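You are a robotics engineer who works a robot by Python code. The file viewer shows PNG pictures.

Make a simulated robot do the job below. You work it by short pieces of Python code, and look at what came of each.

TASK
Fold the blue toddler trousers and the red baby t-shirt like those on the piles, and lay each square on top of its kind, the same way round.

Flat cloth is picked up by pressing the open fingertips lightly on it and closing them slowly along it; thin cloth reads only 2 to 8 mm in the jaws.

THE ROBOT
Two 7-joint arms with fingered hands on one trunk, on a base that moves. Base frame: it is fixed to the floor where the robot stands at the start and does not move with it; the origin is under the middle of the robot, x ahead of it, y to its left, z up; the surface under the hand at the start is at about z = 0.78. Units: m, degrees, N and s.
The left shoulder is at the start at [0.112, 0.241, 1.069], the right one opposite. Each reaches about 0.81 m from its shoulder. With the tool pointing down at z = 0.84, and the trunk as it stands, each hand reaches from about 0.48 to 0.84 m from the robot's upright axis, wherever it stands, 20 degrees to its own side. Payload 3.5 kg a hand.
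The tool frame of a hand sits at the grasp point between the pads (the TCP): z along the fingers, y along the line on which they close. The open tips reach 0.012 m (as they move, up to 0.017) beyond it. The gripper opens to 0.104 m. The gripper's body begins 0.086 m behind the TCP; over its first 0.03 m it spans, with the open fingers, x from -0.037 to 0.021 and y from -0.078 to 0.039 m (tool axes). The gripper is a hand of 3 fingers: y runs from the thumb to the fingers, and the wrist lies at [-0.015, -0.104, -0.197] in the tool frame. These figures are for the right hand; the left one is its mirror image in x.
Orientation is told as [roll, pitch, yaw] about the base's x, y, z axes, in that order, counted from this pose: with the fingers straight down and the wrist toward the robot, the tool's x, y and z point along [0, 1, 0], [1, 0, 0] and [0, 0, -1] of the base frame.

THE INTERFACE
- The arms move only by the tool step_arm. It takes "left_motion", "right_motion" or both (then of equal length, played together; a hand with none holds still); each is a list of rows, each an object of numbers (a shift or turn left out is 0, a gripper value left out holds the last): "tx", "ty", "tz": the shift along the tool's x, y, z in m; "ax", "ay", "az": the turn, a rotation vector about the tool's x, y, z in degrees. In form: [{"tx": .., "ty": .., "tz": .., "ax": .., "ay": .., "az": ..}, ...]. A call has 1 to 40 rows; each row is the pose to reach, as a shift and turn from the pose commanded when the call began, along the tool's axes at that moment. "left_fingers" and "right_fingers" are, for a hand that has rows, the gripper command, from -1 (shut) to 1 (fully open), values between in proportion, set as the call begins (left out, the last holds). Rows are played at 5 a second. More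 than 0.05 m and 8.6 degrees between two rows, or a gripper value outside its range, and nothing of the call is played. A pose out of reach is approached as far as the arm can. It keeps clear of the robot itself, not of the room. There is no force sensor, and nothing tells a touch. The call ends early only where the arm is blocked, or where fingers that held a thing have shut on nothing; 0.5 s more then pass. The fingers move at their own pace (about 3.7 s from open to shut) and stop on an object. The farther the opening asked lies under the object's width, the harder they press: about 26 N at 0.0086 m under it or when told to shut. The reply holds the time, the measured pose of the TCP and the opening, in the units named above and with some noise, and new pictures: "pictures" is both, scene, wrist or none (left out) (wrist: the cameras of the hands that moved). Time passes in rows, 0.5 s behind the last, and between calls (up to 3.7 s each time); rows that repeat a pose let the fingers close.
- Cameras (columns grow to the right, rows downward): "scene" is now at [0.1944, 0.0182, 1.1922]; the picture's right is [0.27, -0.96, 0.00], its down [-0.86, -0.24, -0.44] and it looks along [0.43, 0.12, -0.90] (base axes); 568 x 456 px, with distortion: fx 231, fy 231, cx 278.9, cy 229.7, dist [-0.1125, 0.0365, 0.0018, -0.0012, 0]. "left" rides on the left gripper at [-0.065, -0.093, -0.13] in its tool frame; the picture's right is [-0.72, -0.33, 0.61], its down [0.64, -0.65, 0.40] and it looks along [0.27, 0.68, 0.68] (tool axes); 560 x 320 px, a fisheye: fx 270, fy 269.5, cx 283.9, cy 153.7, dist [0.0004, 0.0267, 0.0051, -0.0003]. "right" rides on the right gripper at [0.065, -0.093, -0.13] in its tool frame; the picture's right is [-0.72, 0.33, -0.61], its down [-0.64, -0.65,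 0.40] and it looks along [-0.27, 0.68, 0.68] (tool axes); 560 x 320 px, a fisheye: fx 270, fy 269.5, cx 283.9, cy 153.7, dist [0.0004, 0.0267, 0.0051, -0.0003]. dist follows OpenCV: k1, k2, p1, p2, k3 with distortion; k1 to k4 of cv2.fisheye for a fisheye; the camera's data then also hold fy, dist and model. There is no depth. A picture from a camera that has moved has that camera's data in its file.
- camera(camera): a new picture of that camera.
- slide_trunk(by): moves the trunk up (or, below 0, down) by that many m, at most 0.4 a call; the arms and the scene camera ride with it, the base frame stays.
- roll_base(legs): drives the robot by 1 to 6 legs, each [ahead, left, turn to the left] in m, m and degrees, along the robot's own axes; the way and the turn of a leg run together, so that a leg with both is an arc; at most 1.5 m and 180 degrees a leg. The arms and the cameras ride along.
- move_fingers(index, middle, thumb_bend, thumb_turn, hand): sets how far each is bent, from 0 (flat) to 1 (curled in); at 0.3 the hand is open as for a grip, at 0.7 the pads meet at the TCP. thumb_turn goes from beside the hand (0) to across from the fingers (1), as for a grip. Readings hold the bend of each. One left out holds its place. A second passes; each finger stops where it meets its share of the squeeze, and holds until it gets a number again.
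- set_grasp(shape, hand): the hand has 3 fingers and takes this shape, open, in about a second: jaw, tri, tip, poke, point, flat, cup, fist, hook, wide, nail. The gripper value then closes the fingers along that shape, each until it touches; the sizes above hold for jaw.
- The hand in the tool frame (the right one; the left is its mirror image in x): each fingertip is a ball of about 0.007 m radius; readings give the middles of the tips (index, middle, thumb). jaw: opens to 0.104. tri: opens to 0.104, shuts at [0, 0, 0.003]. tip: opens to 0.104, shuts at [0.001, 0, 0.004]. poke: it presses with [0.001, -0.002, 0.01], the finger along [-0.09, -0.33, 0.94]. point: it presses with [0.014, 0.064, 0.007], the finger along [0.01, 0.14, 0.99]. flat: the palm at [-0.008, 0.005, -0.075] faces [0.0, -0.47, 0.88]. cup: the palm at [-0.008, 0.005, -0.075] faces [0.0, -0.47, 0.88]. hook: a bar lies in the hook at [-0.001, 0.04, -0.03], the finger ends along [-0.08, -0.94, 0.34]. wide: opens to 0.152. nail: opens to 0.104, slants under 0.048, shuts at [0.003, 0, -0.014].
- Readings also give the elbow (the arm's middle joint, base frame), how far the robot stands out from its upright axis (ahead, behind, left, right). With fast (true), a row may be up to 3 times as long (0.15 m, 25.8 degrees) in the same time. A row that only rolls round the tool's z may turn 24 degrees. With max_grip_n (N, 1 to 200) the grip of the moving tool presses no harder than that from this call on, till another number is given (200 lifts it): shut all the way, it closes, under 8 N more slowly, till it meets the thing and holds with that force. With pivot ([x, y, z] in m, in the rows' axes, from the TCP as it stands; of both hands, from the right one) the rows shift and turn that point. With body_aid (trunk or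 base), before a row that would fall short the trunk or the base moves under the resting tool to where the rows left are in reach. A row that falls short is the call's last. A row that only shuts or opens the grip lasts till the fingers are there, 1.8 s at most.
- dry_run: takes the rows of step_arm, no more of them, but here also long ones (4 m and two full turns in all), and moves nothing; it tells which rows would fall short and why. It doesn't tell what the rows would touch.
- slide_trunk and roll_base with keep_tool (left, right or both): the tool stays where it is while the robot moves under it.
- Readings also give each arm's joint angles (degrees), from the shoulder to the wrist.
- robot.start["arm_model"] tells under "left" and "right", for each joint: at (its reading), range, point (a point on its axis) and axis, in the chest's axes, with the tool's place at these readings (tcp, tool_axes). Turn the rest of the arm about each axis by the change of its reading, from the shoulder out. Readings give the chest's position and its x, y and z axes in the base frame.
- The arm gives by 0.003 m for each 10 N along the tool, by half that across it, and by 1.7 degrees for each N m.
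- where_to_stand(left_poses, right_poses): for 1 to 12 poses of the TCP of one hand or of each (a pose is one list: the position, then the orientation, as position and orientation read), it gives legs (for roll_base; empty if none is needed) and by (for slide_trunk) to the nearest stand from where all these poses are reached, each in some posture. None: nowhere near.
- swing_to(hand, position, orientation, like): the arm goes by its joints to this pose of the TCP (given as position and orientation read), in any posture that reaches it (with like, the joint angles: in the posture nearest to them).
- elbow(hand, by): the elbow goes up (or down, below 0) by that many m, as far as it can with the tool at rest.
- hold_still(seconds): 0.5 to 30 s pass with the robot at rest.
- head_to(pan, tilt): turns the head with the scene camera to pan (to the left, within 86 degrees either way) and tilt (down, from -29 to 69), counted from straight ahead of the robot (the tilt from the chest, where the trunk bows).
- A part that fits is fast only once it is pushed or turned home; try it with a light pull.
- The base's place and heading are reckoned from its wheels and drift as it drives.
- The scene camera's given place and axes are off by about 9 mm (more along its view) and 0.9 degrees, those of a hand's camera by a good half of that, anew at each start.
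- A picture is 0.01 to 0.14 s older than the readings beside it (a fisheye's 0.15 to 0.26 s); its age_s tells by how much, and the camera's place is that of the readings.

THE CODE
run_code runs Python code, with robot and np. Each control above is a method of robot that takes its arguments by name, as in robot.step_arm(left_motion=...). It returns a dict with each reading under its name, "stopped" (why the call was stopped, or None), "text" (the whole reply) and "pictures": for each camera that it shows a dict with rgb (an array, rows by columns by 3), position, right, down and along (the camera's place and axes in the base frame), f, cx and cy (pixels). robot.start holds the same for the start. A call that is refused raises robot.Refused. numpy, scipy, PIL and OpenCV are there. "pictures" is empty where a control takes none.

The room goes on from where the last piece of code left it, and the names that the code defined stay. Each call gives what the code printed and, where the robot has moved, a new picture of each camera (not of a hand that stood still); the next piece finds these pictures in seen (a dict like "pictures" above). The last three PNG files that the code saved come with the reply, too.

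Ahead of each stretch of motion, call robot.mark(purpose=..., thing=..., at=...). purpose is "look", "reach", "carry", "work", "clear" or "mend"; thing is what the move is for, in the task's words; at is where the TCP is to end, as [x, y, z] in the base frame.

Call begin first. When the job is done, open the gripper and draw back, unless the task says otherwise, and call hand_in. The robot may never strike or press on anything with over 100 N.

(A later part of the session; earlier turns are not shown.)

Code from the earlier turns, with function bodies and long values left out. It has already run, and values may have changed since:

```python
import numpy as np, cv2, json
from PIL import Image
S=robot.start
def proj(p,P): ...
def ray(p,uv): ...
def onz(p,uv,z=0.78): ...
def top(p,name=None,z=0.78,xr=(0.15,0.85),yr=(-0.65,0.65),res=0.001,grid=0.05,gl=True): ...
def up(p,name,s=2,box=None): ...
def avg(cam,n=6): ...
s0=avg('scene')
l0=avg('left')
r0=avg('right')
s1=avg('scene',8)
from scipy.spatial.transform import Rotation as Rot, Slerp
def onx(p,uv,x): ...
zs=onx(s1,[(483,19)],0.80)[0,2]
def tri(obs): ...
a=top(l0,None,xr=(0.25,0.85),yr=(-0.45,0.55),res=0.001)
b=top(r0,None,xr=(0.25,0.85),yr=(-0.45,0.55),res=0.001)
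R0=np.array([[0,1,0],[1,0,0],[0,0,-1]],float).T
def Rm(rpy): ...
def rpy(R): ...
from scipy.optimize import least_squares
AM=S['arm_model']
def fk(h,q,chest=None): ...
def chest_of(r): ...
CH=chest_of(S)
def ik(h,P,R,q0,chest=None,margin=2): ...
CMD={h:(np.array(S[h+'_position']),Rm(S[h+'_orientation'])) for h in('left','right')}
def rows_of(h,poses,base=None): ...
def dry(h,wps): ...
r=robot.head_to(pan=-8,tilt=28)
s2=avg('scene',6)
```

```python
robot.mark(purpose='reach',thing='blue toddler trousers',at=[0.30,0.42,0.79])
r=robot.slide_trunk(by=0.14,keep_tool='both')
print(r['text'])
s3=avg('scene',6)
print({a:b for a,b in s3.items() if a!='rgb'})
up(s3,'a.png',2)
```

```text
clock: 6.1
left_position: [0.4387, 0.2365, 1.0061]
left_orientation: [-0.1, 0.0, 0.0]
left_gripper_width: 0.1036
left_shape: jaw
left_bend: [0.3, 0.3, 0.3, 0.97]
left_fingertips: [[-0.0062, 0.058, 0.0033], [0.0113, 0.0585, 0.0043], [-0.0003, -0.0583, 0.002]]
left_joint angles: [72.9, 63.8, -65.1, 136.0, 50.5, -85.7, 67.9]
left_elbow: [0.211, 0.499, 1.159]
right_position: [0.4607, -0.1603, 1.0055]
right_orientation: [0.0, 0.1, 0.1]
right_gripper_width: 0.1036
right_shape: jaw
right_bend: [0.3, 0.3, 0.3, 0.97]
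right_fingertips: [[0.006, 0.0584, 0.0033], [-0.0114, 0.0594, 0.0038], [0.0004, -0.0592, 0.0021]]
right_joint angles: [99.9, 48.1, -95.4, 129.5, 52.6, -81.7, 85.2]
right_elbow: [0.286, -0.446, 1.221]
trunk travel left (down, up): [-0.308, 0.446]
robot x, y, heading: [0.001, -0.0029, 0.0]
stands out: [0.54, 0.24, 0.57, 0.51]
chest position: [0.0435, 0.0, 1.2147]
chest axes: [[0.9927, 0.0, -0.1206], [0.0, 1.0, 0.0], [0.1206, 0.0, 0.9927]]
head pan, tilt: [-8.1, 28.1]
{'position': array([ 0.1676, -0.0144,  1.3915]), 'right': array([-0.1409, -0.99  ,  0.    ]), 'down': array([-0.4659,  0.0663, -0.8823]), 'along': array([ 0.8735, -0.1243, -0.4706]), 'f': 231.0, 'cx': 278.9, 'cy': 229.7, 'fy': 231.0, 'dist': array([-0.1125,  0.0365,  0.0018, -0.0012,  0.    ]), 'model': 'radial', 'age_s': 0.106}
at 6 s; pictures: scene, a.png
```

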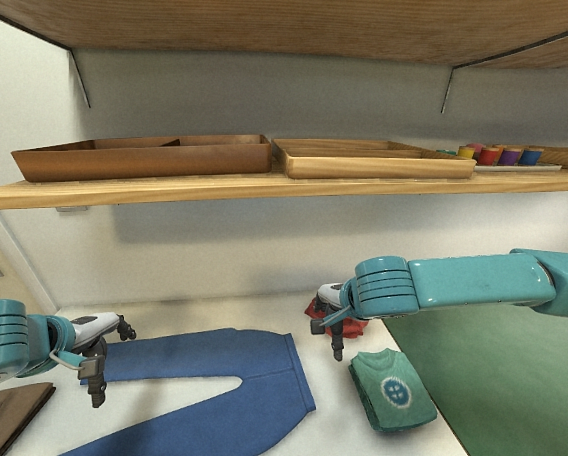

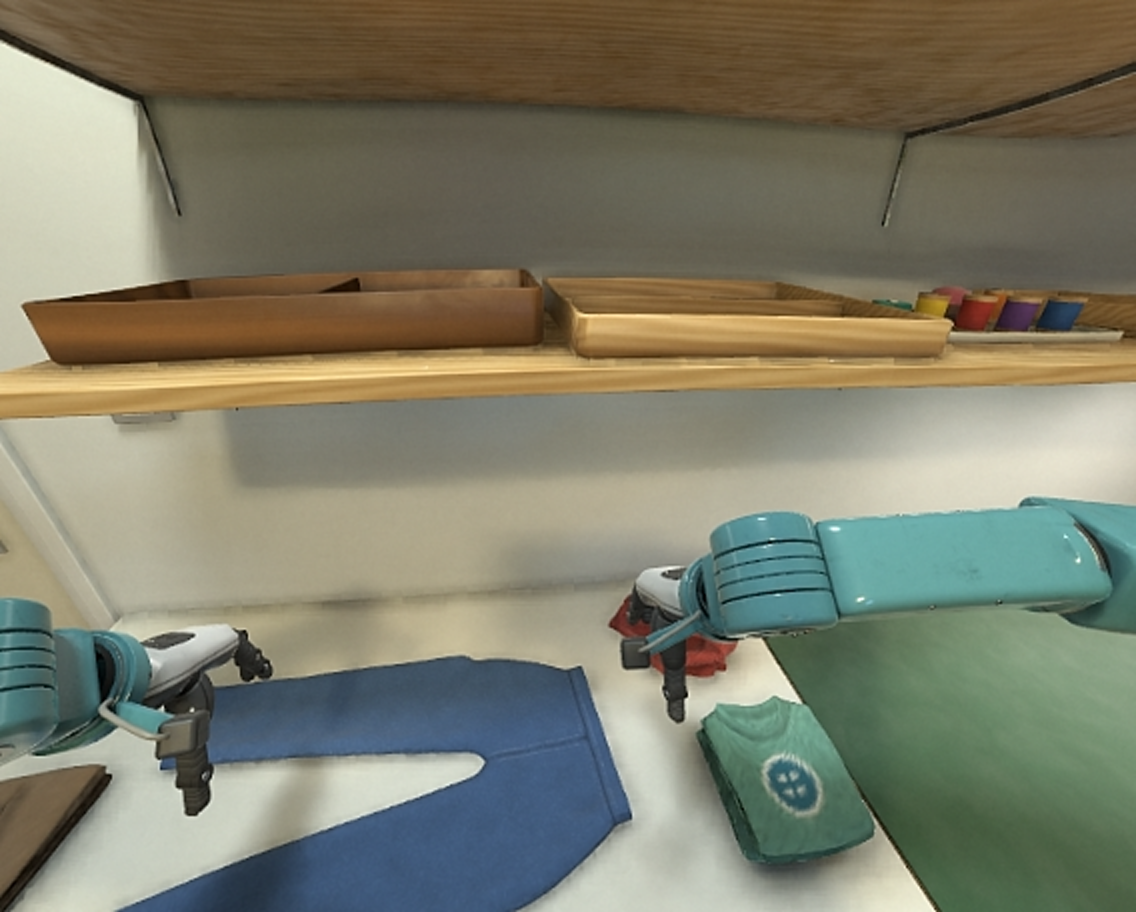

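```python
CH=chest_of(r);last=r
print('shelf front low',tri([(s2,(280,83)),(s3,(280,198))]))
print('shelf front top',tri([(s2,(280,61)),(s3,(280,183))]))
print('tray corner',tri([(s2,(278,27)),(s3,(271,145))]))
l3=avg('left');r3=avg('right')
robot.mark(purpose='look',thing='blue toddler trousers',at=[0.30,0.42,0.79])
r=robot.head_to(pan=12,tilt=62)
s4=avg('scene',6)
print({a:b for a,b in s4.items() if a!='rgb'})
up(s4,'a.png',2)
top(s4,'b.png',xr=(0.15,0.85),yr=(-0.55,0.75))
```

```text
shelf front low (array([ 0.48751449, -0.05687307,  1.27252325]), [array([4.7, 0. ]), array([-3.2, -0. ])])
shelf front top (array([ 0.49528509, -0.05800032,  1.29307369]), [array([4.7, 0. ]), array([-3.2, -0. ])])
tray corner (array([ 0.55835537, -0.05863864,  1.3388082 ]), [array([-1.4, -0.1]), array([1. , 0.1])])
{'position': array([0.1347, 0.0147, 1.3388]), 'right': array([ 0.2086, -0.978 ,  0.    ]), 'down': array([-0.8636, -0.1842, -0.4694]), 'along': array([ 0.459 ,  0.0979, -0.883 ]), 'f': 231.0, 'cx': 278.9, 'cy': 229.7, 'fy': 231.0, 'dist': array([-0.1125,  0.0365,  0.0018, -0.0012,  0.    ]), 'model': 'radial', 'age_s': 0.135}
at 7 s; pictures: scene, a.png, b.png
```

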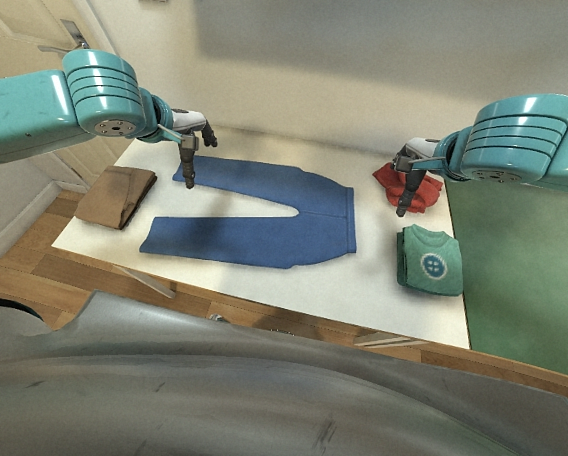

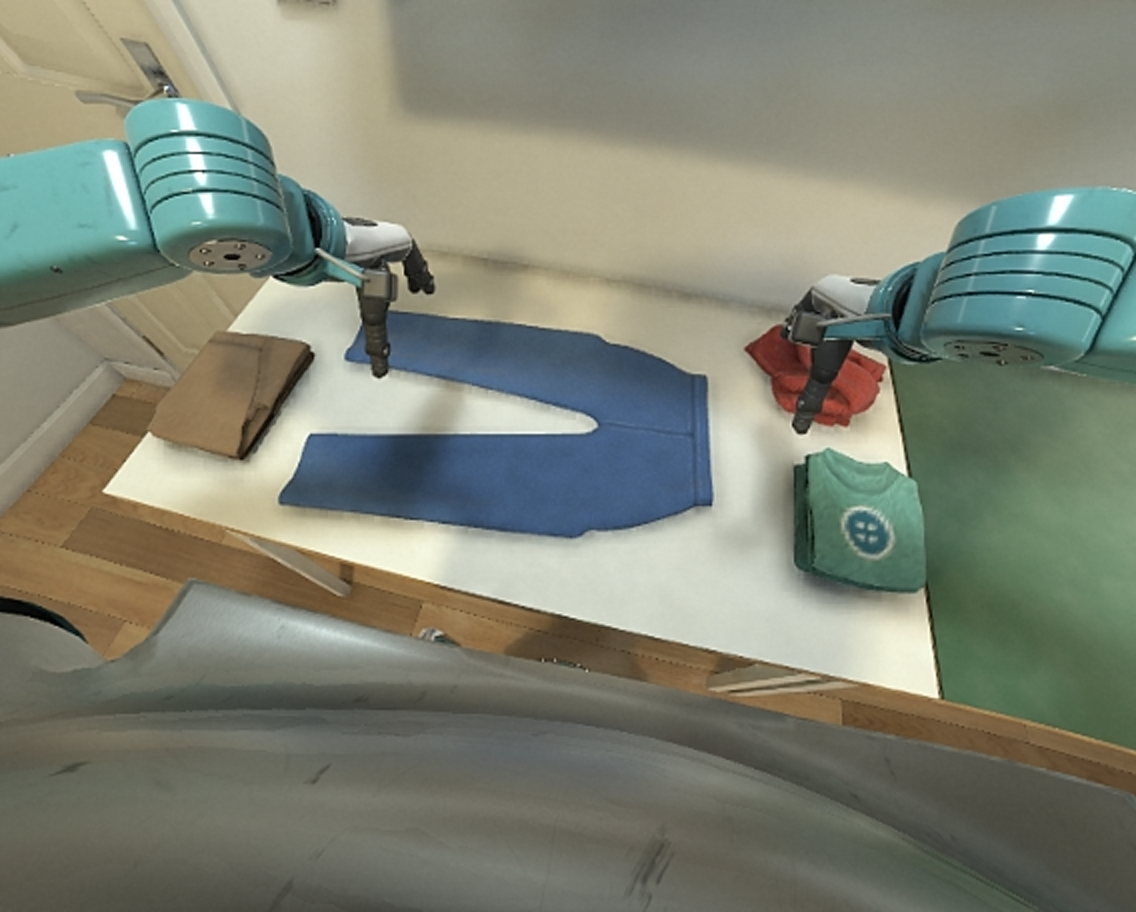

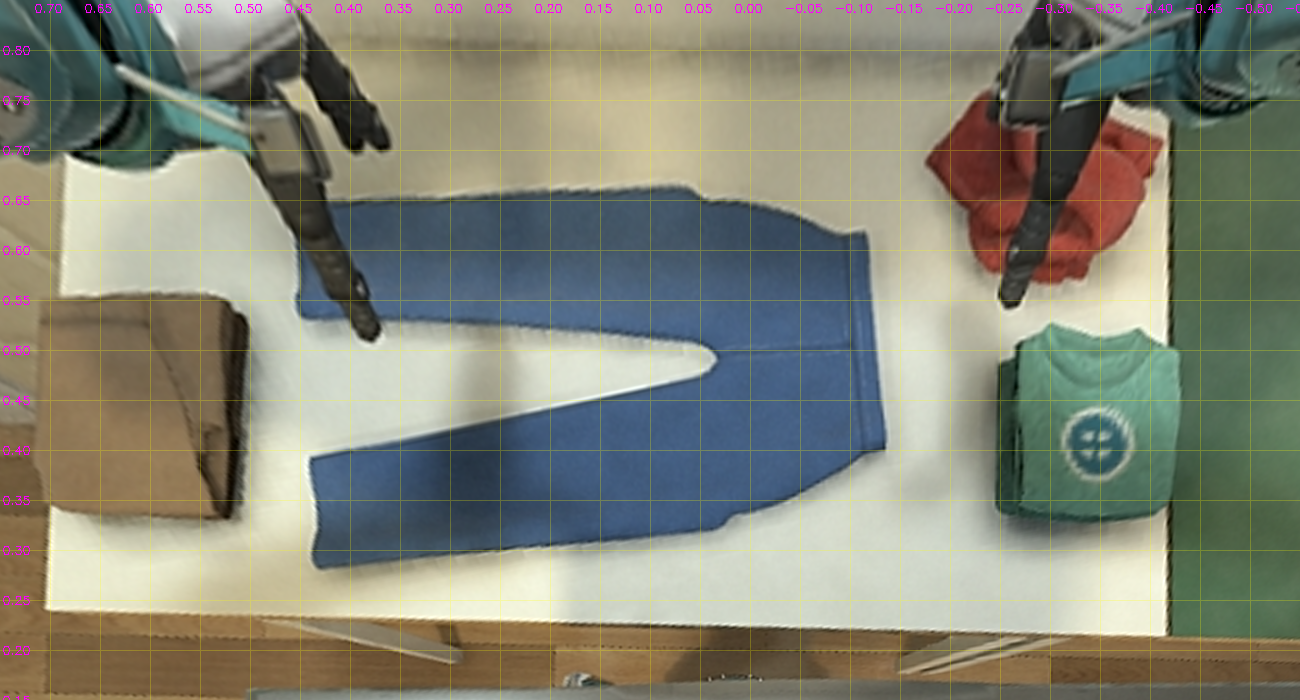

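```python
last=r
def tips(r,h): 
    return np.array(r[h+'_position'])+np.array(r[h+'_fingertips'])@Rm(r[h+'_orientation']).T
def crop(p,c,w=24,s=8,pts=None,rad=None):
    x0=int(round(c[0]))-w;y0=int(round(c[1]))-w
    im=cv2.copyMakeBorder(p['rgb'],200,200,200,200,cv2.BORDER_CONSTANT)[y0+200:y0+200+2*w,x0+200:x0+200+2*w]
    im=(255*(im/255.)**0.6).astype(np.uint8)
    im=cv2.resize(im,None,fx=s,fy=s,interpolation=cv2.INTER_CUBIC)
    if pts is not None:
        for i,q in enumerate(pts):
            cv2.circle(im,(int((q[0]-x0+.5)*s),int((q[1]-y0+.5)*s)),int((rad[i] if rad is not None else 1)*s),(255,0,0),1)
    cv2.putText(im,'%d,%d'%(x0,y0),(2,14),0,0.5,(255,0,255),1)
    return im
def tipcrops(p,T,w=24,s=8):
    uv=proj(p,T);rad=0.007*p['f']/np.linalg.norm(T-p['position'],axis=1)
    return [crop(p,uv[:2].mean(0),w,s,uv,rad),crop(p,uv[2],w,s,uv,rad)]
rowsim=[]
for p,rr in [(s0,S),(s2,S),(s4,last)]:
    rowsim.append(np.hstack(tipcrops(p,tips(rr,'left'),20,8)+tipcrops(p,tips(rr,'right'),20,8)))
Image.fromarray(np.vstack(rowsim)).save('a.png')
Image.fromarray(np.hstack(tipcrops(l0,tips(S,'left'),32,5)+tipcrops(r0,tips(S,'right'),32,5))).save('b.png')
```

```text
at 7 s; pictures: a.png, b.png
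```

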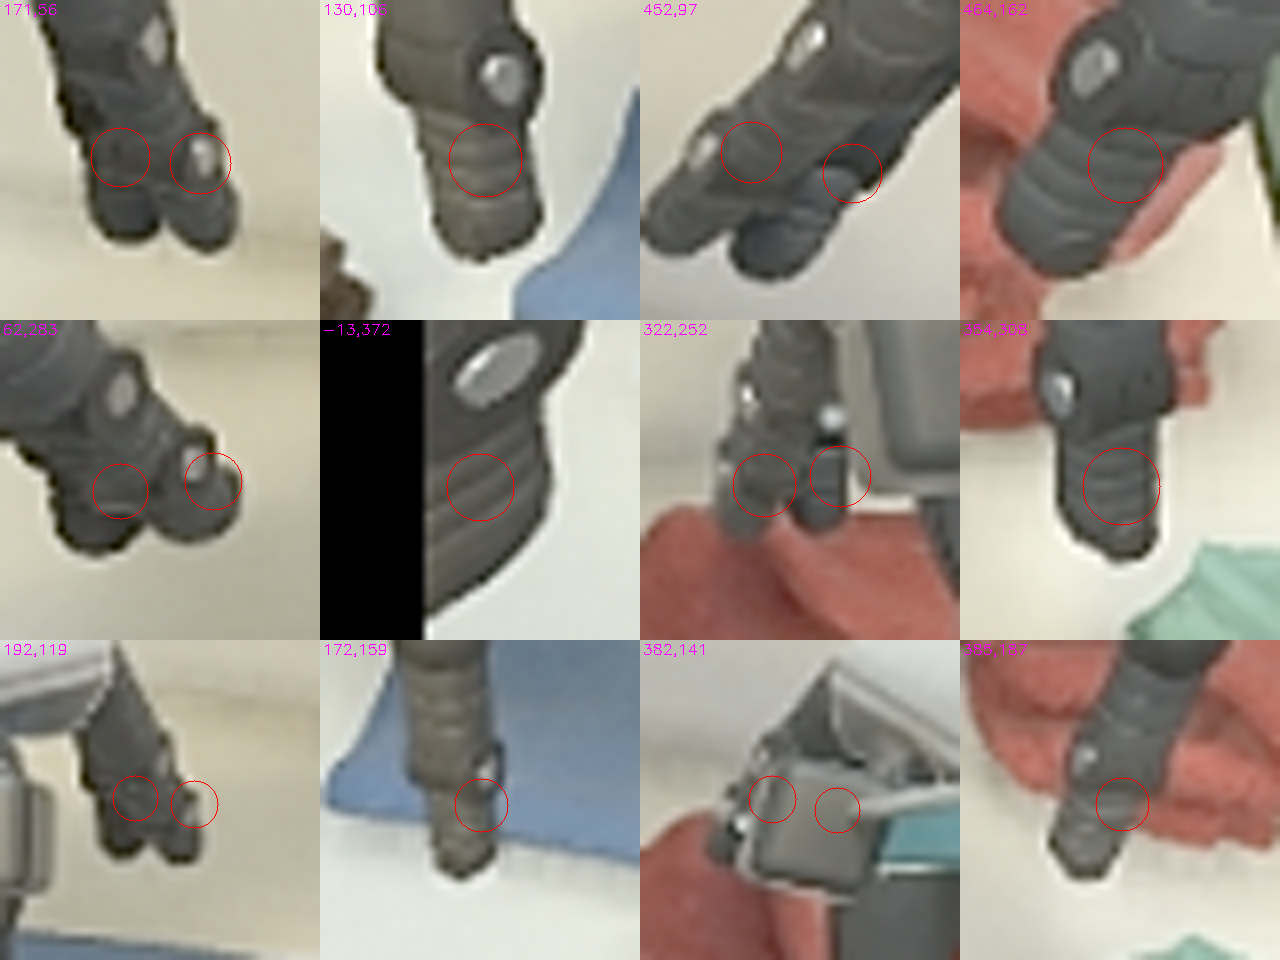

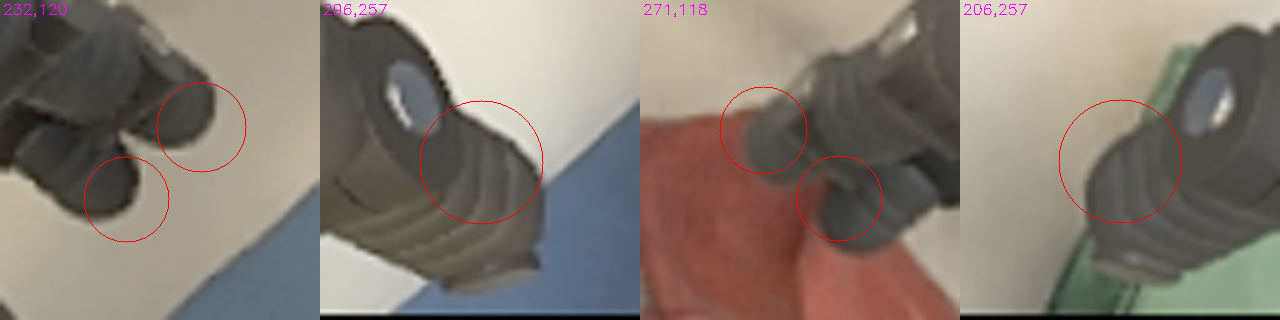

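```python
from scipy.spatial import cKDTree
from scipy import ndimage as ndi
CAL={'scene':np.zeros(6),'left':np.zeros(6),'right':np.zeros(6)}
def cal(p,cam,c=None):
    c=CAL[cam] if c is None else c
    R=np.array([p['right'],p['down'],p['along']],float)
    u,_,vt=np.linalg.svd(R);R=u@vt
    q=dict(p);q['position']=np.array(p['position'])+c[:3]@R
    R2=Rot.from_rotvec(c[3:]).as_matrix().T@R
    q['right'],q['down'],q['along']=R2
    return q
def outline(p,col='blue'):
    im=p['rgb'].astype(float)
    if col=='blue': sc=(im[...,2]-im[...,0])/(im.sum(2)+1)
    m=sc>0.07
    lab,n=ndi.label(m);sz=ndi.sum(m,lab,range(1,n+1))
    hsv=cv2.cvtColor(p['rgb'],cv2.COLOR_RGB2HSV)
    m&=(hsv[...,0]>99)
    lab,n=ndi.label(m);sz=ndi.sum(m,lab,range(1,n+1))
    m=np.isin(lab,1+np.where(sz>800)[0]);m=ndi.binary_fill_holes(m)
    g=im[...,0]
    cs,_=cv2.findContours(m.astype(np.uint8),cv2.RETR_EXTERNAL,cv2.CHAIN_APPROX_NONE)
    sm=ndi.gaussian_filter(m.astype(float),1.5);gy,gx=np.gradient(sm)
    out=[]
    for c in cs:
        for x,y in c[:,0]:
            if x<6 or y<6 or x>im.shape[1]-7 or y>im.shape[0]-7: continue
            n=-np.array([gx[y,x],gy[y,x]]);n/=np.linalg.norm(n)+1e-9
            t=np.arange(-3,4.01,0.25);v=ndi.map_coordinates(g,[y+n[1]*t,x+n[0]*t],order=1)
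            if v[-1]-v[0]<45: continue
            dv=np.diff(v);w=np.maximum(dv-0.4*dv.max(),0);tt=(w*(t[1:]+t[:-1])/2).sum()/w.sum()
            out.append([x+n[0]*tt,y+n[1]*tt])
    return np.array(out)
views=[('scene',s0),('scene',s1),('scene',s2),('scene',s3),('scene',s4),('left',l0),('right',r0)]
OL=[outline(p) for c,p in views];print([len(o) for o in OL])
TL=tips(S,'left');TR=tips(S,'right')
fobs=[('scene',s0,TL[0],(195.5,82.75)),('scene',s0,TL[1],(186.1,81.5)),('scene',s0,TR[0],(456.25,123.75)),('scene',s0,TR[1],(468.4,126.75)),
('scene',s2,TL[0],(85.9,305.6)),('scene',s2,TL[1],(73.75,307.25)),('scene',s2,TR[0],(334.25,275.9)),('scene',s2,TR[1],(343.75,274.4)),
('scene',s4,tips(last,'left')[0],(214,143.9)),('scene',s4,tips(last,'left')[1],(206.75,143.25)),
('left',l0,TL[0],(266.5,141.1)),('left',l0,TL[1],(251.1,155.1)),('right',r0,TR[0],(299.5,146.5)),('right',r0,TR[1],(314.1,160.1))]
def dist_to(ref,pts):
    t=cKDTree(ref);d,i=t.query(pts,k=7)
    nb=ref[i];mu=nb.mean(1);dd=nb-mu[:,None]
    C=np.einsum('nki,nkj->nij',dd,dd);ang=0.5*np.arctan2(2*C[:,0,1],C[:,0,0]-C[:,1,1])
    n=np.stack([-np.sin(ang),np.cos(ang)],1)
    return i,n,d[:,0]
def BA(views,OL,fobs,x0=None,its=6):
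    x=np.zeros(22) if x0 is None else x0.copy()
    idx={'scene':0,'left':6,'right':12}
    def pl(x): return [onz(cal(p,c,x[idx[c]:idx[c]+6]),o,0.783+x[18])[:,:2] for (c,p),o in zip(views,OL)]
    for it in range(its):
        W=pl(x);as_=[dist_to(W[0],w) for w in W[1:]]
        th=0.03 if (it<2 and x0 is None) else 0.006
        def f(x):
            W=pl(x);res=[]
            for w,(i,n,d) in zip(W[1:],as_):
                e=((w-W[0][i].mean(1))*n).sum(1)[d<th];res.append(e/0.0015*0.25)
            for c,p,T,uv in fobs:
                res.append((proj(cal(p,c,x[idx[c]:idx[c]+6]),T+x[19:22]*[1,0,1])[0]-uv)/1.0)
            res.append(x[:6]/np.r_[[.006]*3,[.01]*3]);res.append(x[6:18]/np.tile(np.r_[[.0035]*3,[.006]*3],2));res.append([x[18]/.005]);res.append(x[19:22]/.002)
            return np.concatenate(res)
        s=least_squares(f,x,loss='soft_l1',x_scale=0.005);x=s.x
    W=pl(x)
    print('rms mm',[round(float(np.median(np.abs(((w-W[0][i].mean(1))*n).sum(1))))*1000,2) for w,(i,n,d) in zip(W[1:],as_)])
    print('tips',[(proj(cal(p,c,x[idx[c]:idx[c]+6]),T+x[19:22]*[1,0,1])[0]-uv).round(1).tolist() for c,p,T,uv in fobs])
    return x
xb=BA(views,OL,fobs)
print(xb.round(4))
CAL={'scene':xb[:6],'left':xb[6:12],'right':xb[12:18]}
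top(cal(s0,'scene'),'a.png',z=0.783+xb[18])
```

```text
[986, 762, 827, 603, 717, 773, 636]
rms mm [0.32, 0.53, 0.56, 0.58, 0.68, 0.51]
tips [[0.3, 0.0], [-0.3, 0.3], [0.6, 0.3], [0.3, -0.0], [0.5, 0.5], [0.7, 0.1], [0.4, -0.8], [0.1, -0.4], [0.2, 0.0], [0.2, -0.1], [-0.3, -0.6], [-0.1, 0.3], [-0.6, 0.1], [0.1, -0.1]]
[-0.0042  0.0015 -0.0071  0.0159  0.0185 -0.0014  0.0044  0.0036  0.0068
 -0.0057  0.0013 -0.0038 -0.0031 -0.0005 -0.0018  0.0013 -0.004   0.0047
  0.0099 -0.0023  0.     -0.0003]
at 7 s; pictures: a.png
```

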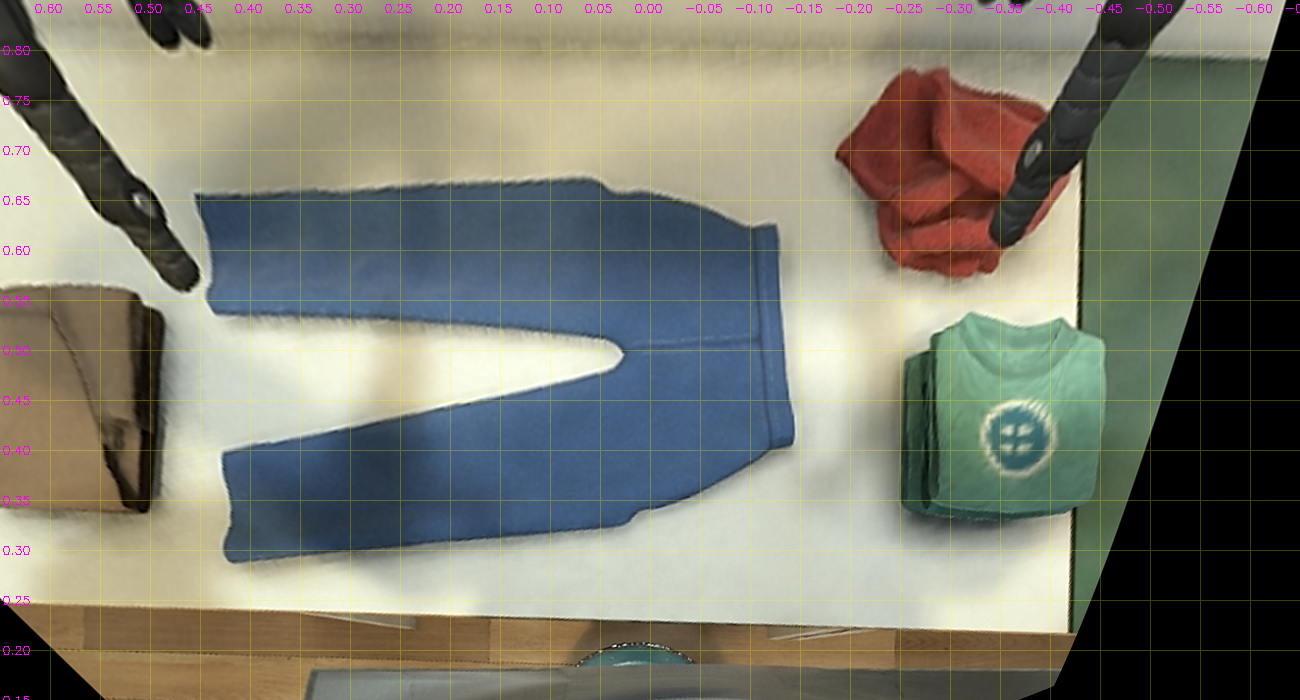

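```python
c0,c1,c2,c3,c4=[cal(p,'scene') for p in (s0,s1,s2,s3,s4)]
def edge_y(p,z,x0,x1,y0,y1):
    xs=np.linspace(x0,x1,25);ys=np.arange(y0,y1,0.0005);X,Y=np.meshgrid(xs,ys,indexing='ij')
    uv=proj(p,np.c_[X.ravel(),Y.ravel(),np.full(X.size,z)])
    v=ndi.map_coordinates(p['rgb'].astype(float).mean(2),[uv[:,1],uv[:,0]],order=1).reshape(X.shape).mean(0)
    dv=np.abs(np.diff(ndi.gaussian_filter1d(v,2)));w=np.maximum(dv-.5*dv.max(),0)
    return (w*ys[1:]).sum()/w.sum()
for z in (0.77,0.78,0.79):
    print(z,'right',[round(edge_y(p,z,0.54,0.58,-0.48,-0.40),4) for p in (c0,c2,c3,c4)],'left',[round(edge_y(p,z,0.58,0.62,0.64,0.74),4) for p in (c0,c1,c4)])
for z,nm,xr,yr in [(0.815,'a.png',(0.28,0.58),(0.44,0.70)),(0.83,'b.png',(0.28,0.54),(-0.46,-0.2))]:
    ps=(c0,c1,c4) if nm=='a.png' else (c0,c2,c4)
    Image.fromarray(np.hstack([top(p,None,z=z,xr=xr,yr=yr,res=0.0005) for p in ps])).save(nm)
```

```text
0.77 right [np.float64(-0.4518), np.float64(-0.4493), np.float64(-0.4465), np.float64(-0.4482)] left [np.float64(0.7041), np.float64(0.704), np.float64(0.7005)]
0.78 right [np.float64(-0.4409), np.float64(-0.4403), np.float64(-0.4396), np.float64(-0.4403)] left [np.float64(0.688), np.float64(0.6899), np.float64(0.6884)]
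0.79 right [np.float64(-0.4301), np.float64(-0.4314), np.float64(-0.4327), np.float64(-0.4324)] left [np.float64(0.6719), np.float64(0.6754), np.float64(0.6762)]
at 7 s; pictures: a.png, b.png
```

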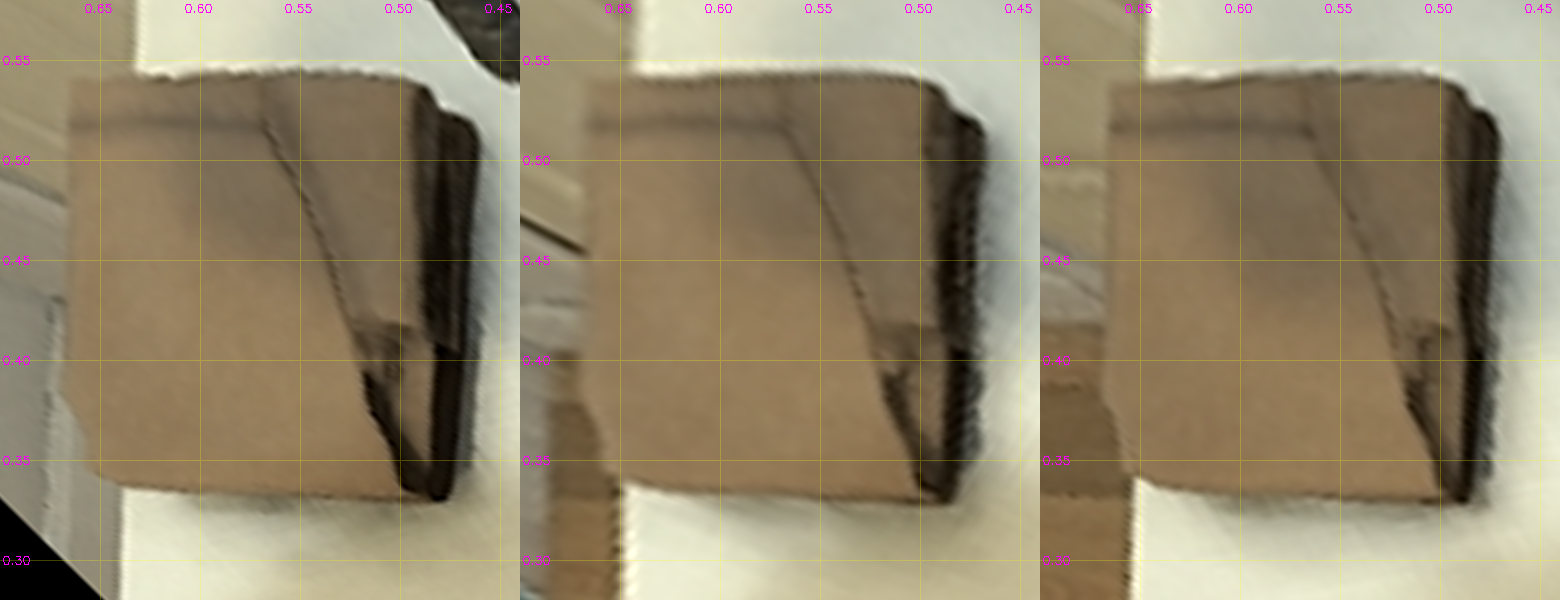

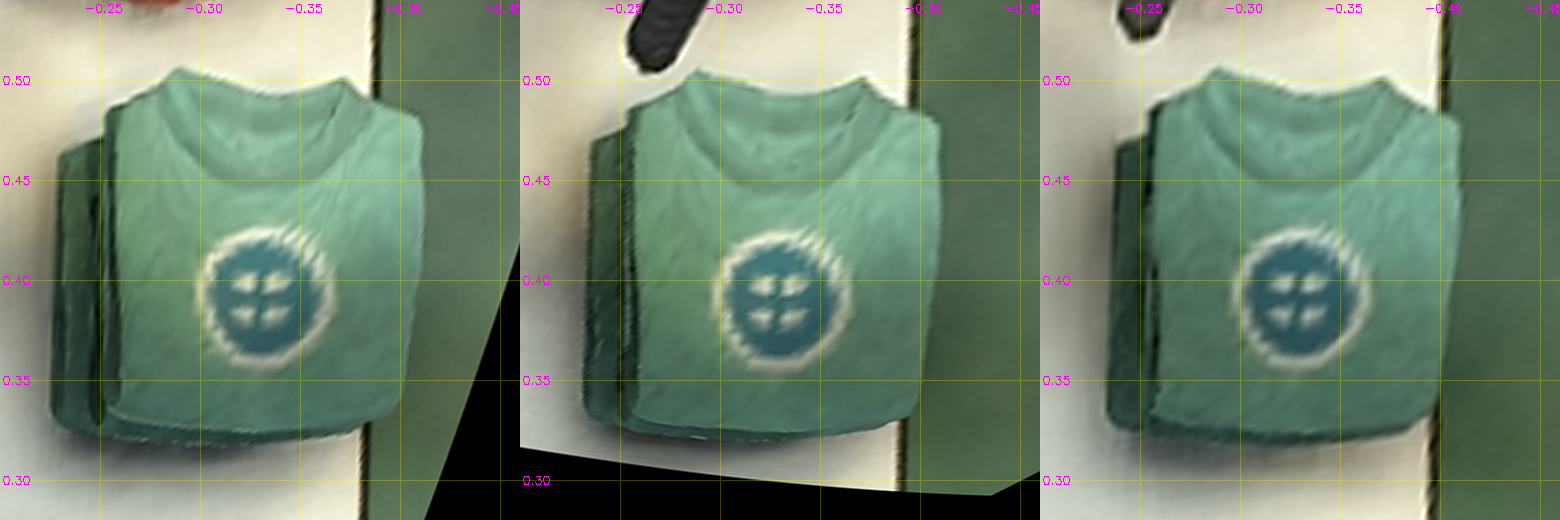

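```python
ZT=0.782
def ikpath(h,ws,chest,q0=None):
    q=np.array(last[h+'_joint angles']) if q0 is None else q0
    for w in ws:
        q,e,er=ik(h,np.array(w[:3]),Rm(w[3:]),q,chest)
        _,_,pts=fk(h,q,chest)
        print(h,w,q.round(0),'err',round(e,1),round(er,1),'elbow',pts[3].round(2),'wrist',pts[5].round(2))
ch=(CH[0]+[0.03,0.14,0],CH[1])
print(rpy(Rm([0,-20,0])),Rm([0,-20,0])[:,2])
ikpath('left',[[0.31,0.39,0.795,0,0,0],[0.47,0.41,0.95,0,0,0],[0.655,0.42,0.815,0,0,0],[0.655,0.42,0.815,0,15,0],[0.6,0.44,0.80,0,0,-90],[0.6,0.22,0.82,0,0,-90]],ch)
ikpath('left',[[0.6,0.44,0.80,0,0,0],[0.6,0.44,0.80,0,0,45],[0.6,0.44,0.80,0,0,90],[0.58,0.32,0.80,0,30,90],[0.54,0.57,0.84,0,30,0]],ch)
ikpath('right',[[0.39,-0.09,0.795,0,0,5],[0.5,-0.09,0.9,0,0,5],[0.63,-0.07,0.815,0,20,5],[0.57,-0.12,0.8,0,0,90],[0.57,0.3,0.83,0,0,90]],ch)
W0=onz(cal(s0,'scene'),OL[0],0.793)
top(cal(s0,'scene'),'a.png',z=0.793,xr=(0.25,0.72),yr=(-0.2,0.5),res=0.0005)
```

```text
[  0. -20.   0.] [ 0.34202014  0.         -0.93969262]
left [0.31, 0.39, 0.795, 0, 0, 0] [ 35.  71. -91. 141. -11. -70.  94.] err 0.0 0.0 elbow [0.15 0.66 1.1 ] wrist [0.21 0.41 0.99]
left [0.47, 0.41, 0.95, 0, 0, 0] [ 65.  70. -69. 133.  43. -73.  66.] err 0.0 0.0 elbow [0.21 0.66 1.15] wrist [0.37 0.43 1.15]
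left [0.655, 0.42, 0.815, 0, 0, 0] [ 65.  40. -75.  72.  43. -47.  44.] err 0.0 0.0 elbow [0.31 0.55 1.09] wrist [0.55 0.44 1.01]
left [0.655, 0.42, 0.815, 0, 15, 0] [ 70.  30. -72.  53.  60. -59.  24.] err 0.0 0.0 elbow [0.34 0.51 1.1 ] wrist [0.61 0.44 1.03]
left [0.6, 0.44, 0.8, 0, 0, -90] [  72.   21.  -66.   11.  108.  -81. -111.] err 3.2 0.5 elbow [0.36 0.46 1.1 ] wrist [0.61 0.54 1.  ]
left [0.6, 0.22, 0.82, 0, 0, -90] [ 70.  14. -72.  44. 100. -64. -74.] err 0.0 0.0 elbow [0.36 0.43 1.08] wrist [0.62 0.32 1.02]
left [0.6, 0.44, 0.8, 0, 0, 0] [ 59.  50. -75.  86.  37. -47.  52.] err 0.0 0.0 elbow [0.27 0.59 1.08] wrist [0.5  0.46 1.  ]
left [0.6, 0.44, 0.8, 0, 0, 45] [ 58.  37. -70.  83.  23. -81.  94.] err 0.0 0.0 elbow [0.3  0.54 1.06] wrist [0.52 0.38 1.  ]
left [0.6, 0.44, 0.8, 0, 0, 90] [  62.   20.  -63.   56.   24. -101.  121.] err 0.0 0.0 elbow [0.34 0.46 1.05] wrist [0.58 0.34 1.  ]
left [0.58, 0.32, 0.8, 0, 30, 90] [ 54.  20. -50.  69.  40. -97. 123.] err 0.0 0.0 elbow [0.32 0.46 1.03] wrist [0.56 0.33 1.02]
left [0.54, 0.57, 0.84, 0, 30, 0] [ 56.  48. -46.  65.  62. -81.   7.] err 0.0 0.0 elbow [0.27 0.59 1.09] wrist [0.55 0.59 1.06]
right [0.39, -0.09, 0.795, 0, 0, 5] [  70.   62. -115.  131.    4.  -63.   96.] err 0.0 0.0 elbow [ 0.23 -0.35  1.13] wrist [ 0.29 -0.11  0.99]
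right [0.5, -0.09, 0.9, 0, 0, 5] [  89.   60. -105.  124.   37.  -60.   77.] err 0.0 0.0 elbow [ 0.27 -0.35  1.18] wrist [ 0.4  -0.11  1.1 ]
right [0.63, -0.07, 0.815, 0, 20, 5] [ 79.  26. -92.  57.  72. -58.  31.] err 0.0 0.0 elbow [ 0.36 -0.21  1.12] wrist [ 0.6  -0.09  1.04]
right [0.57, -0.12, 0.8, 0, 0, 90] [ 63.  35. -64.  49. 104. -72. -90.] err 0.0 0.0 elbow [ 0.32 -0.25  1.08] wrist [ 0.59 -0.22  1.  ]
right [0.57, 0.3, 0.83, 0, 0, 90] [ 76. -21. -90.  17. 111. -51. -66.] err 14.9 1.8 elbow [0.35 0.03 1.12] wrist [0.57 0.19 1.03]
at 7 s; pictures: a.png
```

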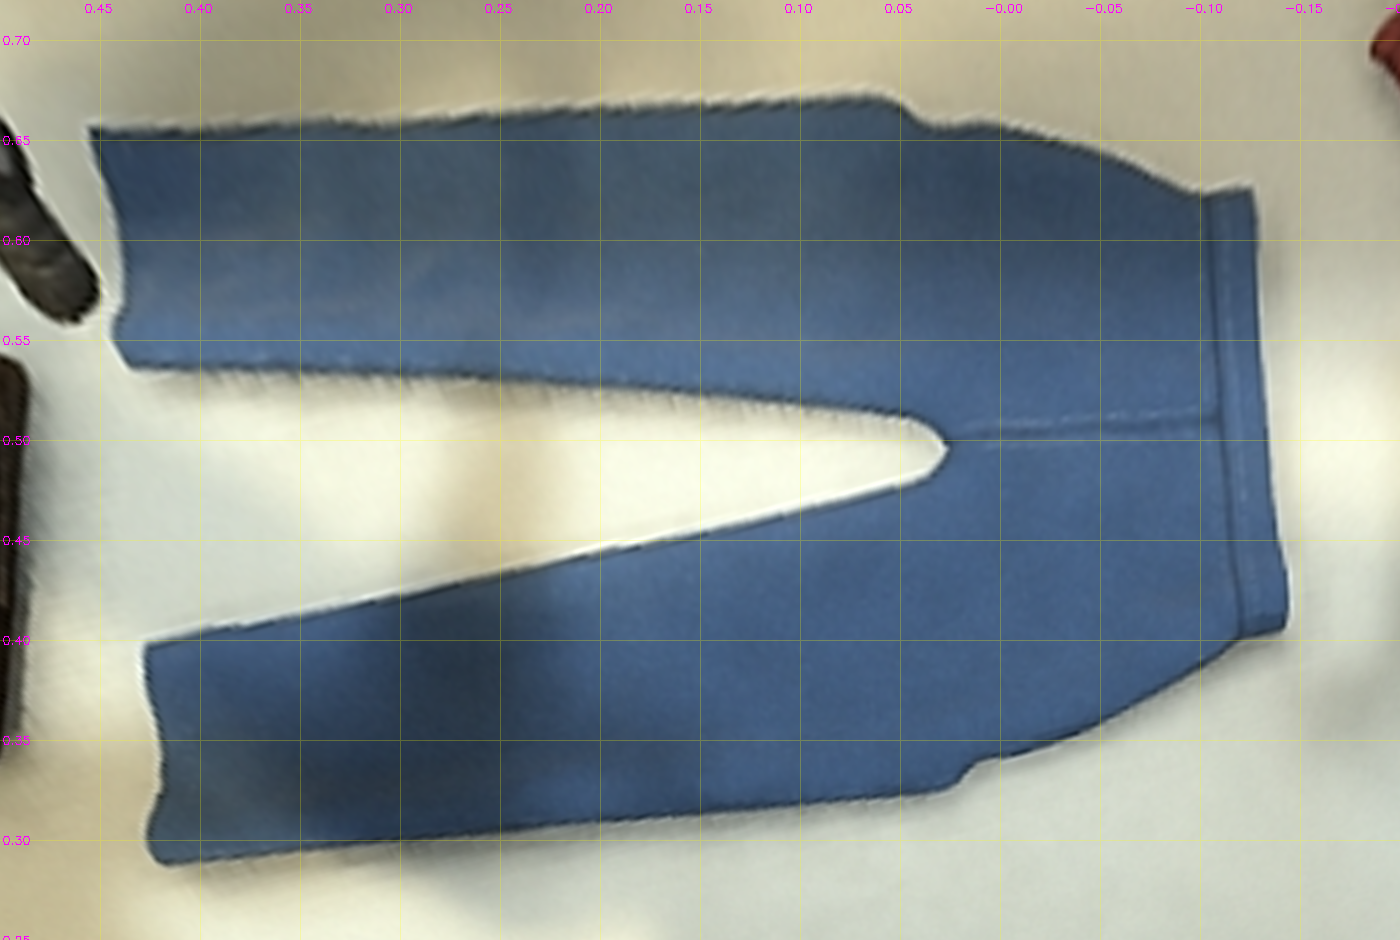

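```python
from scipy.interpolate import CubicSpline, PchipInterpolator
HANDS=('left','right')
def sync(r,hs=HANDS):
    for h in hs: CMD[h]=(np.array(r[h+'_position']),Rm(r[h+'_orientation']))
def show(r,hs=HANDS):
    print('t',r['clock'],'stopped',r['stopped'])
    for h in hs:
        print(' ',h,r[h+'_position'],r[h+'_orientation'],'w',r[h+'_gripper_width'],'bend',r[h+'_bend'],'err',((np.array(r[h+'_position'])-CMD[h][0])*1000).round(1))
        print('     tips',tips(r,h).round(4).tolist(),'q',r[h+'_joint angles'])
def curpose(h): return np.r_[CMD[h][0],rpy(CMD[h][1])]
def path(h,wps,n=None,v=0.035,w=6.5,ease=True):
    W=np.array([curpose(h)]+[list(x) for x in wps],float)
    for i in range(1,len(W)): W[i,3:]=W[i-1,3:]+(W[i,3:]-W[i-1,3:]+180)%360-180
    Rs=[Rm(x[3:]) for x in W]
    d=[max(np.linalg.norm(W[i+1,:3]-W[i,:3])/v,np.degrees(Rot.from_matrix(Rs[i+1]@Rs[i].T).magnitude())/w,1e-3) for i in range(len(W)-1)]
    s=np.r_[0,np.cumsum(d)]
    f=PchipInterpolator(s,W) if len(W)>2 else (lambda t:W[0]+np.outer(np.atleast_1d(t)/s[-1],W[1]-W[0]))
    if n is None: n=max(1,int(np.ceil(s[-1]*1.25))+1)
    u=np.arange(1,n+1)/n
    if ease: u=u-0.75*np.sin(2*np.pi*u)/(2*np.pi)*0.45
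    return [(x[:3],Rm(x[3:])) for x in f(u*s[-1])]
def play(L=None,R=None,lf=None,rf=None,pics='none',check=True,quiet=False,**kw):
    global last,CH
    P={'left':L,'right':R};n=max(len(p) for p in P.values() if p)
    a=dict(kw)
    for h,f in(('left',lf),('right',rf)):
        if P[h]:
            P[h]=list(P[h])+[P[h][-1]]*(n-len(P[h]));a[h+'_motion']=rows_of(h,P[h])
            if f is not None:a[h+'_fingers']=float(f)
    if check:
        t=robot.dry_run(**{k:v for k,v in a.items() if k.endswith('_motion')})['text']
        if 'fall short' in t: print(t);raise RuntimeError('dry run short')
    r=robot.step_arm(pictures=pics,**a);last=r;CH=chest_of(r)
    for h in HANDS:
        if P[h]: CMD[h]=(np.array(P[h][-1][0]),P[h][-1][1])
    if r['stopped']: print('STOPPED',r['stopped']);sync(r,[h for h in HANDS if P[h]])
    if not quiet: show(r,[h for h in HANDS if P[h]])
    return r
def move(L=None,R=None,n=None,v=0.035,w=6.5,**kw):
    if n is None: n=max(len(path(h,x,None,v,w)) for h,x in(('left',L),('right',R)) if x)
    return play(path('left',L,n,v,w) if L else None,path('right',R,n,v,w) if R else None,**kw)
def snap(cam='scene',n=4): return cal(avg(cam,n),cam)
robot.mark(purpose='reach',thing='blue toddler trousers',at=[0.31,0.39,0.79])
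r=robot.roll_base(legs=[[0.03,0.14,0]]);last=r;sync(r);CH=chest_of(r)
print(r['text'])
c5=snap();l5=snap('left');r5=snap('right')
for p in (c5,l5,r5):
    w=onz(p,outline(p),0.793)[:,:2];i,n,d=dist_to(W0[:,:2],w);k=d<0.02
    e=((w-W0[i,:2].mean(1))*n).sum(1)[k];A=np.c_[n[k],(n[k,1]*(w[k,0]-0.5)-n[k,0]*(w[k,1]-0.15))]
    print('offset',np.linalg.lstsq(A,e,rcond=None)[0].round(4),k.sum())
top(c5,'a.png',z=0.793,xr=(0.15,0.85),yr=(-0.55,0.75))
top(c5,'b.png',z=0.815,xr=(0.28,0.58),yr=(0.44,0.70),res=0.0004)
```

```text
clock: 9.1
left_position: [0.4691, 0.3773, 1.0067]
left_orientation: [-0.1, 0.0, 0.0]
left_gripper_width: 0.1036
left_shape: jaw
left_bend: [0.3, 0.3, 0.3, 0.97]
left_fingertips: [[-0.0062, 0.058, 0.0033], [0.0113, 0.0585, 0.0043], [-0.0003, -0.0583, 0.002]]
left_joint angles: [72.9, 63.8, -65.1, 136.1, 50.6, -85.8, 67.9]
left_elbow: [0.242, 0.64, 1.16]
right_position: [0.491, -0.0197, 1.0064]
right_orientation: [0.0, 0.0, 0.0]
right_gripper_width: 0.1036
right_shape: jaw
right_bend: [0.3, 0.3, 0.3, 0.97]
right_fingertips: [[0.006, 0.0584, 0.0033], [-0.0114, 0.0594, 0.0038], [0.0004, -0.0592, 0.0021]]
right_joint angles: [100.0, 48.1, -95.4, 129.5, 52.7, -81.8, 85.2]
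right_elbow: [0.316, -0.306, 1.222]
trunk travel left (down, up): [-0.309, 0.445]
robot x, y, heading: [0.034, 0.1391, -0.3]
stands out: [0.54, 0.24, 0.57, 0.51]
chest position: [0.0739, 0.141, 1.2147]
chest axes: [[0.9927, -0.0006, -0.1204], [0.0006, 1.0, -0.0004], [0.1204, 0.0004, 0.9927]]
head pan, tilt: [12.0, 62.0]
offset [0.0009 0.002  0.0006] 805
offset [0.0002 0.0038 0.0023] 716
offset [0.0008 0.0023 0.007 ] 655
at 9 s; pictures: scene, right, left, a.png, b.png
```

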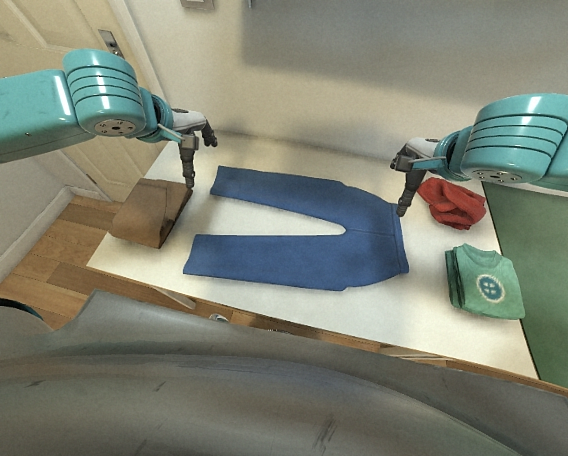

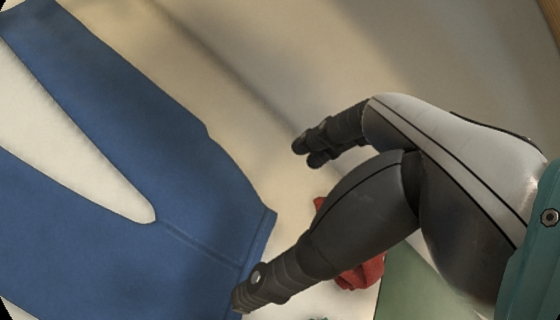

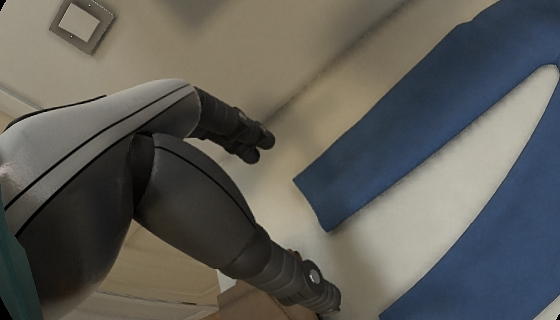

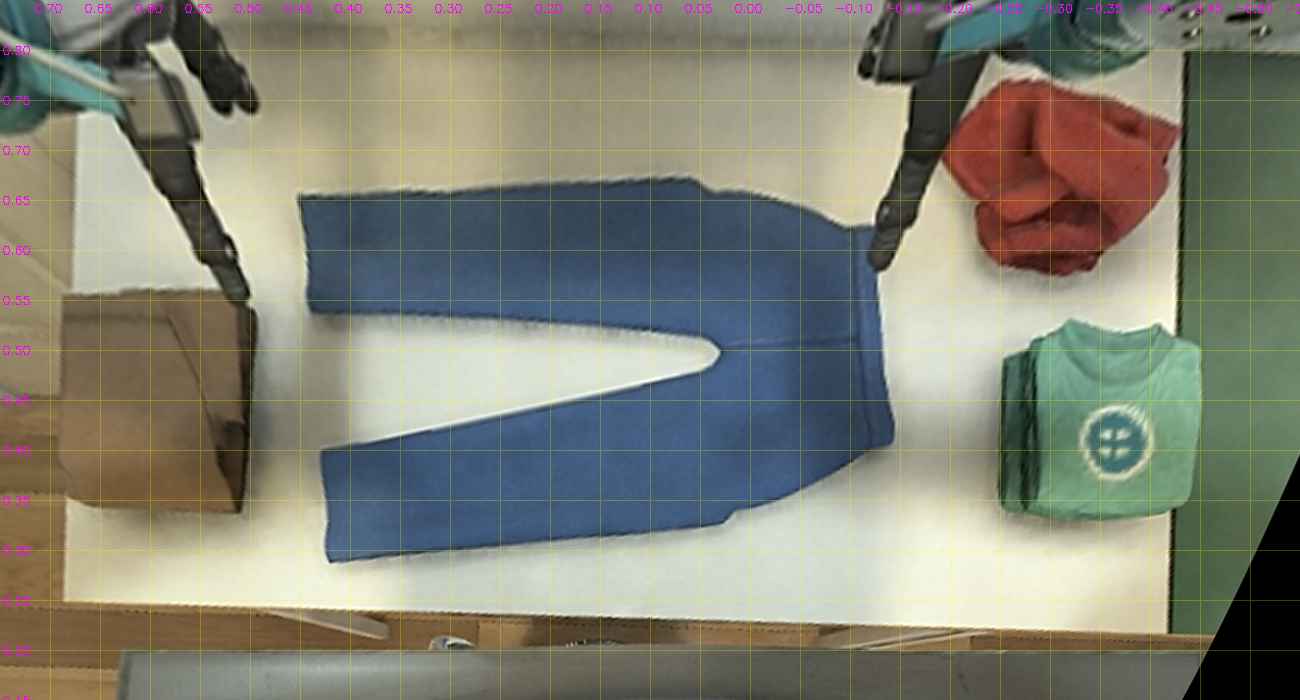

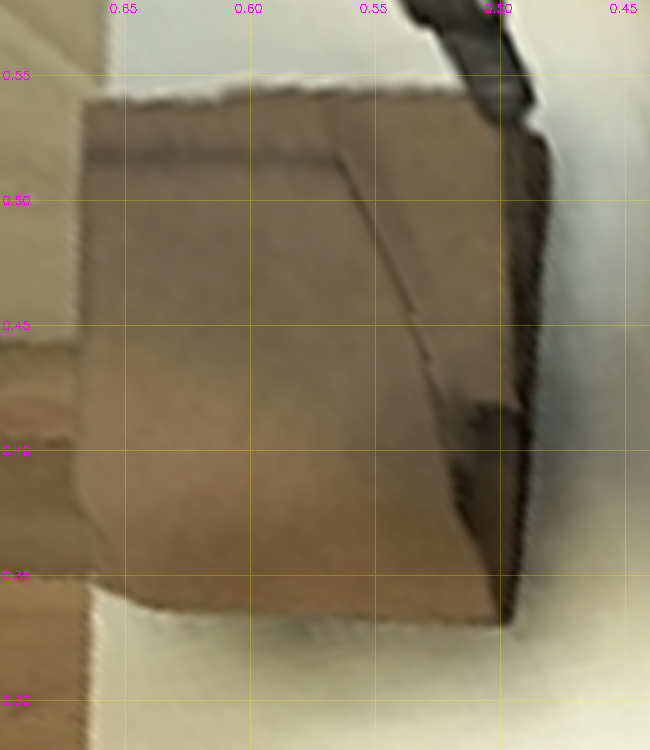

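```python
def camat(h,pose):
    p0={'left':l0,'right':r0}[h];Rt=Rm(S[h+'_orientation']);t=np.array(S[h+'_position'])
    R=Rm(pose[3:]);q=dict(p0);M=R@Rt.T
    q['position']=np.array(pose[:3])+M@(p0['position']-t)
    for k in('right','down','along'):q[k]=M@p0[k]
    return cal(q,h)
B=[[0.33,0.49,0.80],[0.42,0.49,0.80],[0.54,0.49,0.80],[0.33,0.65,0.81],[0.54,0.65,0.81]]
for pose in ([0.37,0.39,0.88,0,0,50],[0.35,0.39,0.87,0,0,60],[0.34,0.39,0.86,0,0,45]):
    print(pose,proj(camat('left',pose),B).round(0).tolist())
robot.mark(purpose='reach',thing='blue toddler trousers',at=[0.31,0.39,0.79])
r=move(L=[[0.35,0.39,0.875,0,0,55]],R=[[0.41,-0.085,0.875,0,0,8]],lf=0.1,rf=0.1)
l6=snap('left',6);up(l6,'a.png',3,(200,20,560,320))
```

```text
[0.37, 0.39, 0.88, 0, 0, 50] [[248.0, 236.0], [278.0, 160.0], [311.0, 72.0], [179.0, 200.0], [232.0, 80.0]]
[0.35, 0.39, 0.87, 0, 0, 60] [[253.0, 201.0], [292.0, 127.0], [338.0, 42.0], [190.0, 158.0], [257.0, 44.0]]
[0.34, 0.39, 0.86, 0, 0, 45] [[243.0, 214.0], [269.0, 134.0], [297.0, 52.0], [170.0, 191.0], [220.0, 72.0]]
left hand would fall short: row 6, 7, 8, 9 (row 6: joint 4 at its end (1 is at the shoulder); short by 0.018 m and 5.0 degrees; another posture of the arm reaches the last pose; with body_aid the robot looks for a place from which the rows are in reach)
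left fingertips at the last pose, as now bent (base frame): [[0.388, 0.434, 0.872], [0.375, 0.444, 0.871], [0.316, 0.341, 0.873]]
right fingertips at the last pose, as now bent (base frame): [[0.467, -0.071, 0.872], [0.47, -0.088, 0.871], [0.352, -0.094, 0.873]]
Traceback (most recent call last):
  File "code14", line 12, in <module>
    r=move(L=[[0.35,0.39,0.875,0,0,55]],R=[[0.41,-0.085,0.875,0,0,8]],lf=0.1,rf=0.1)
  File "code13", line 42, in move
    return play(path('left',L,n,v,w) if L else None,path('right',R,n,v,w) if R else None,**kw)
  File "code13", line 33, in play
    if 'fall short' in t: print(t);raise RuntimeError('dry run short')
                                   ^^^^^^^^^^^^^^^^^^^^^^^^^^^^^^^^^^^
RuntimeError: dry run short
at 9 s; pictures: scene
```

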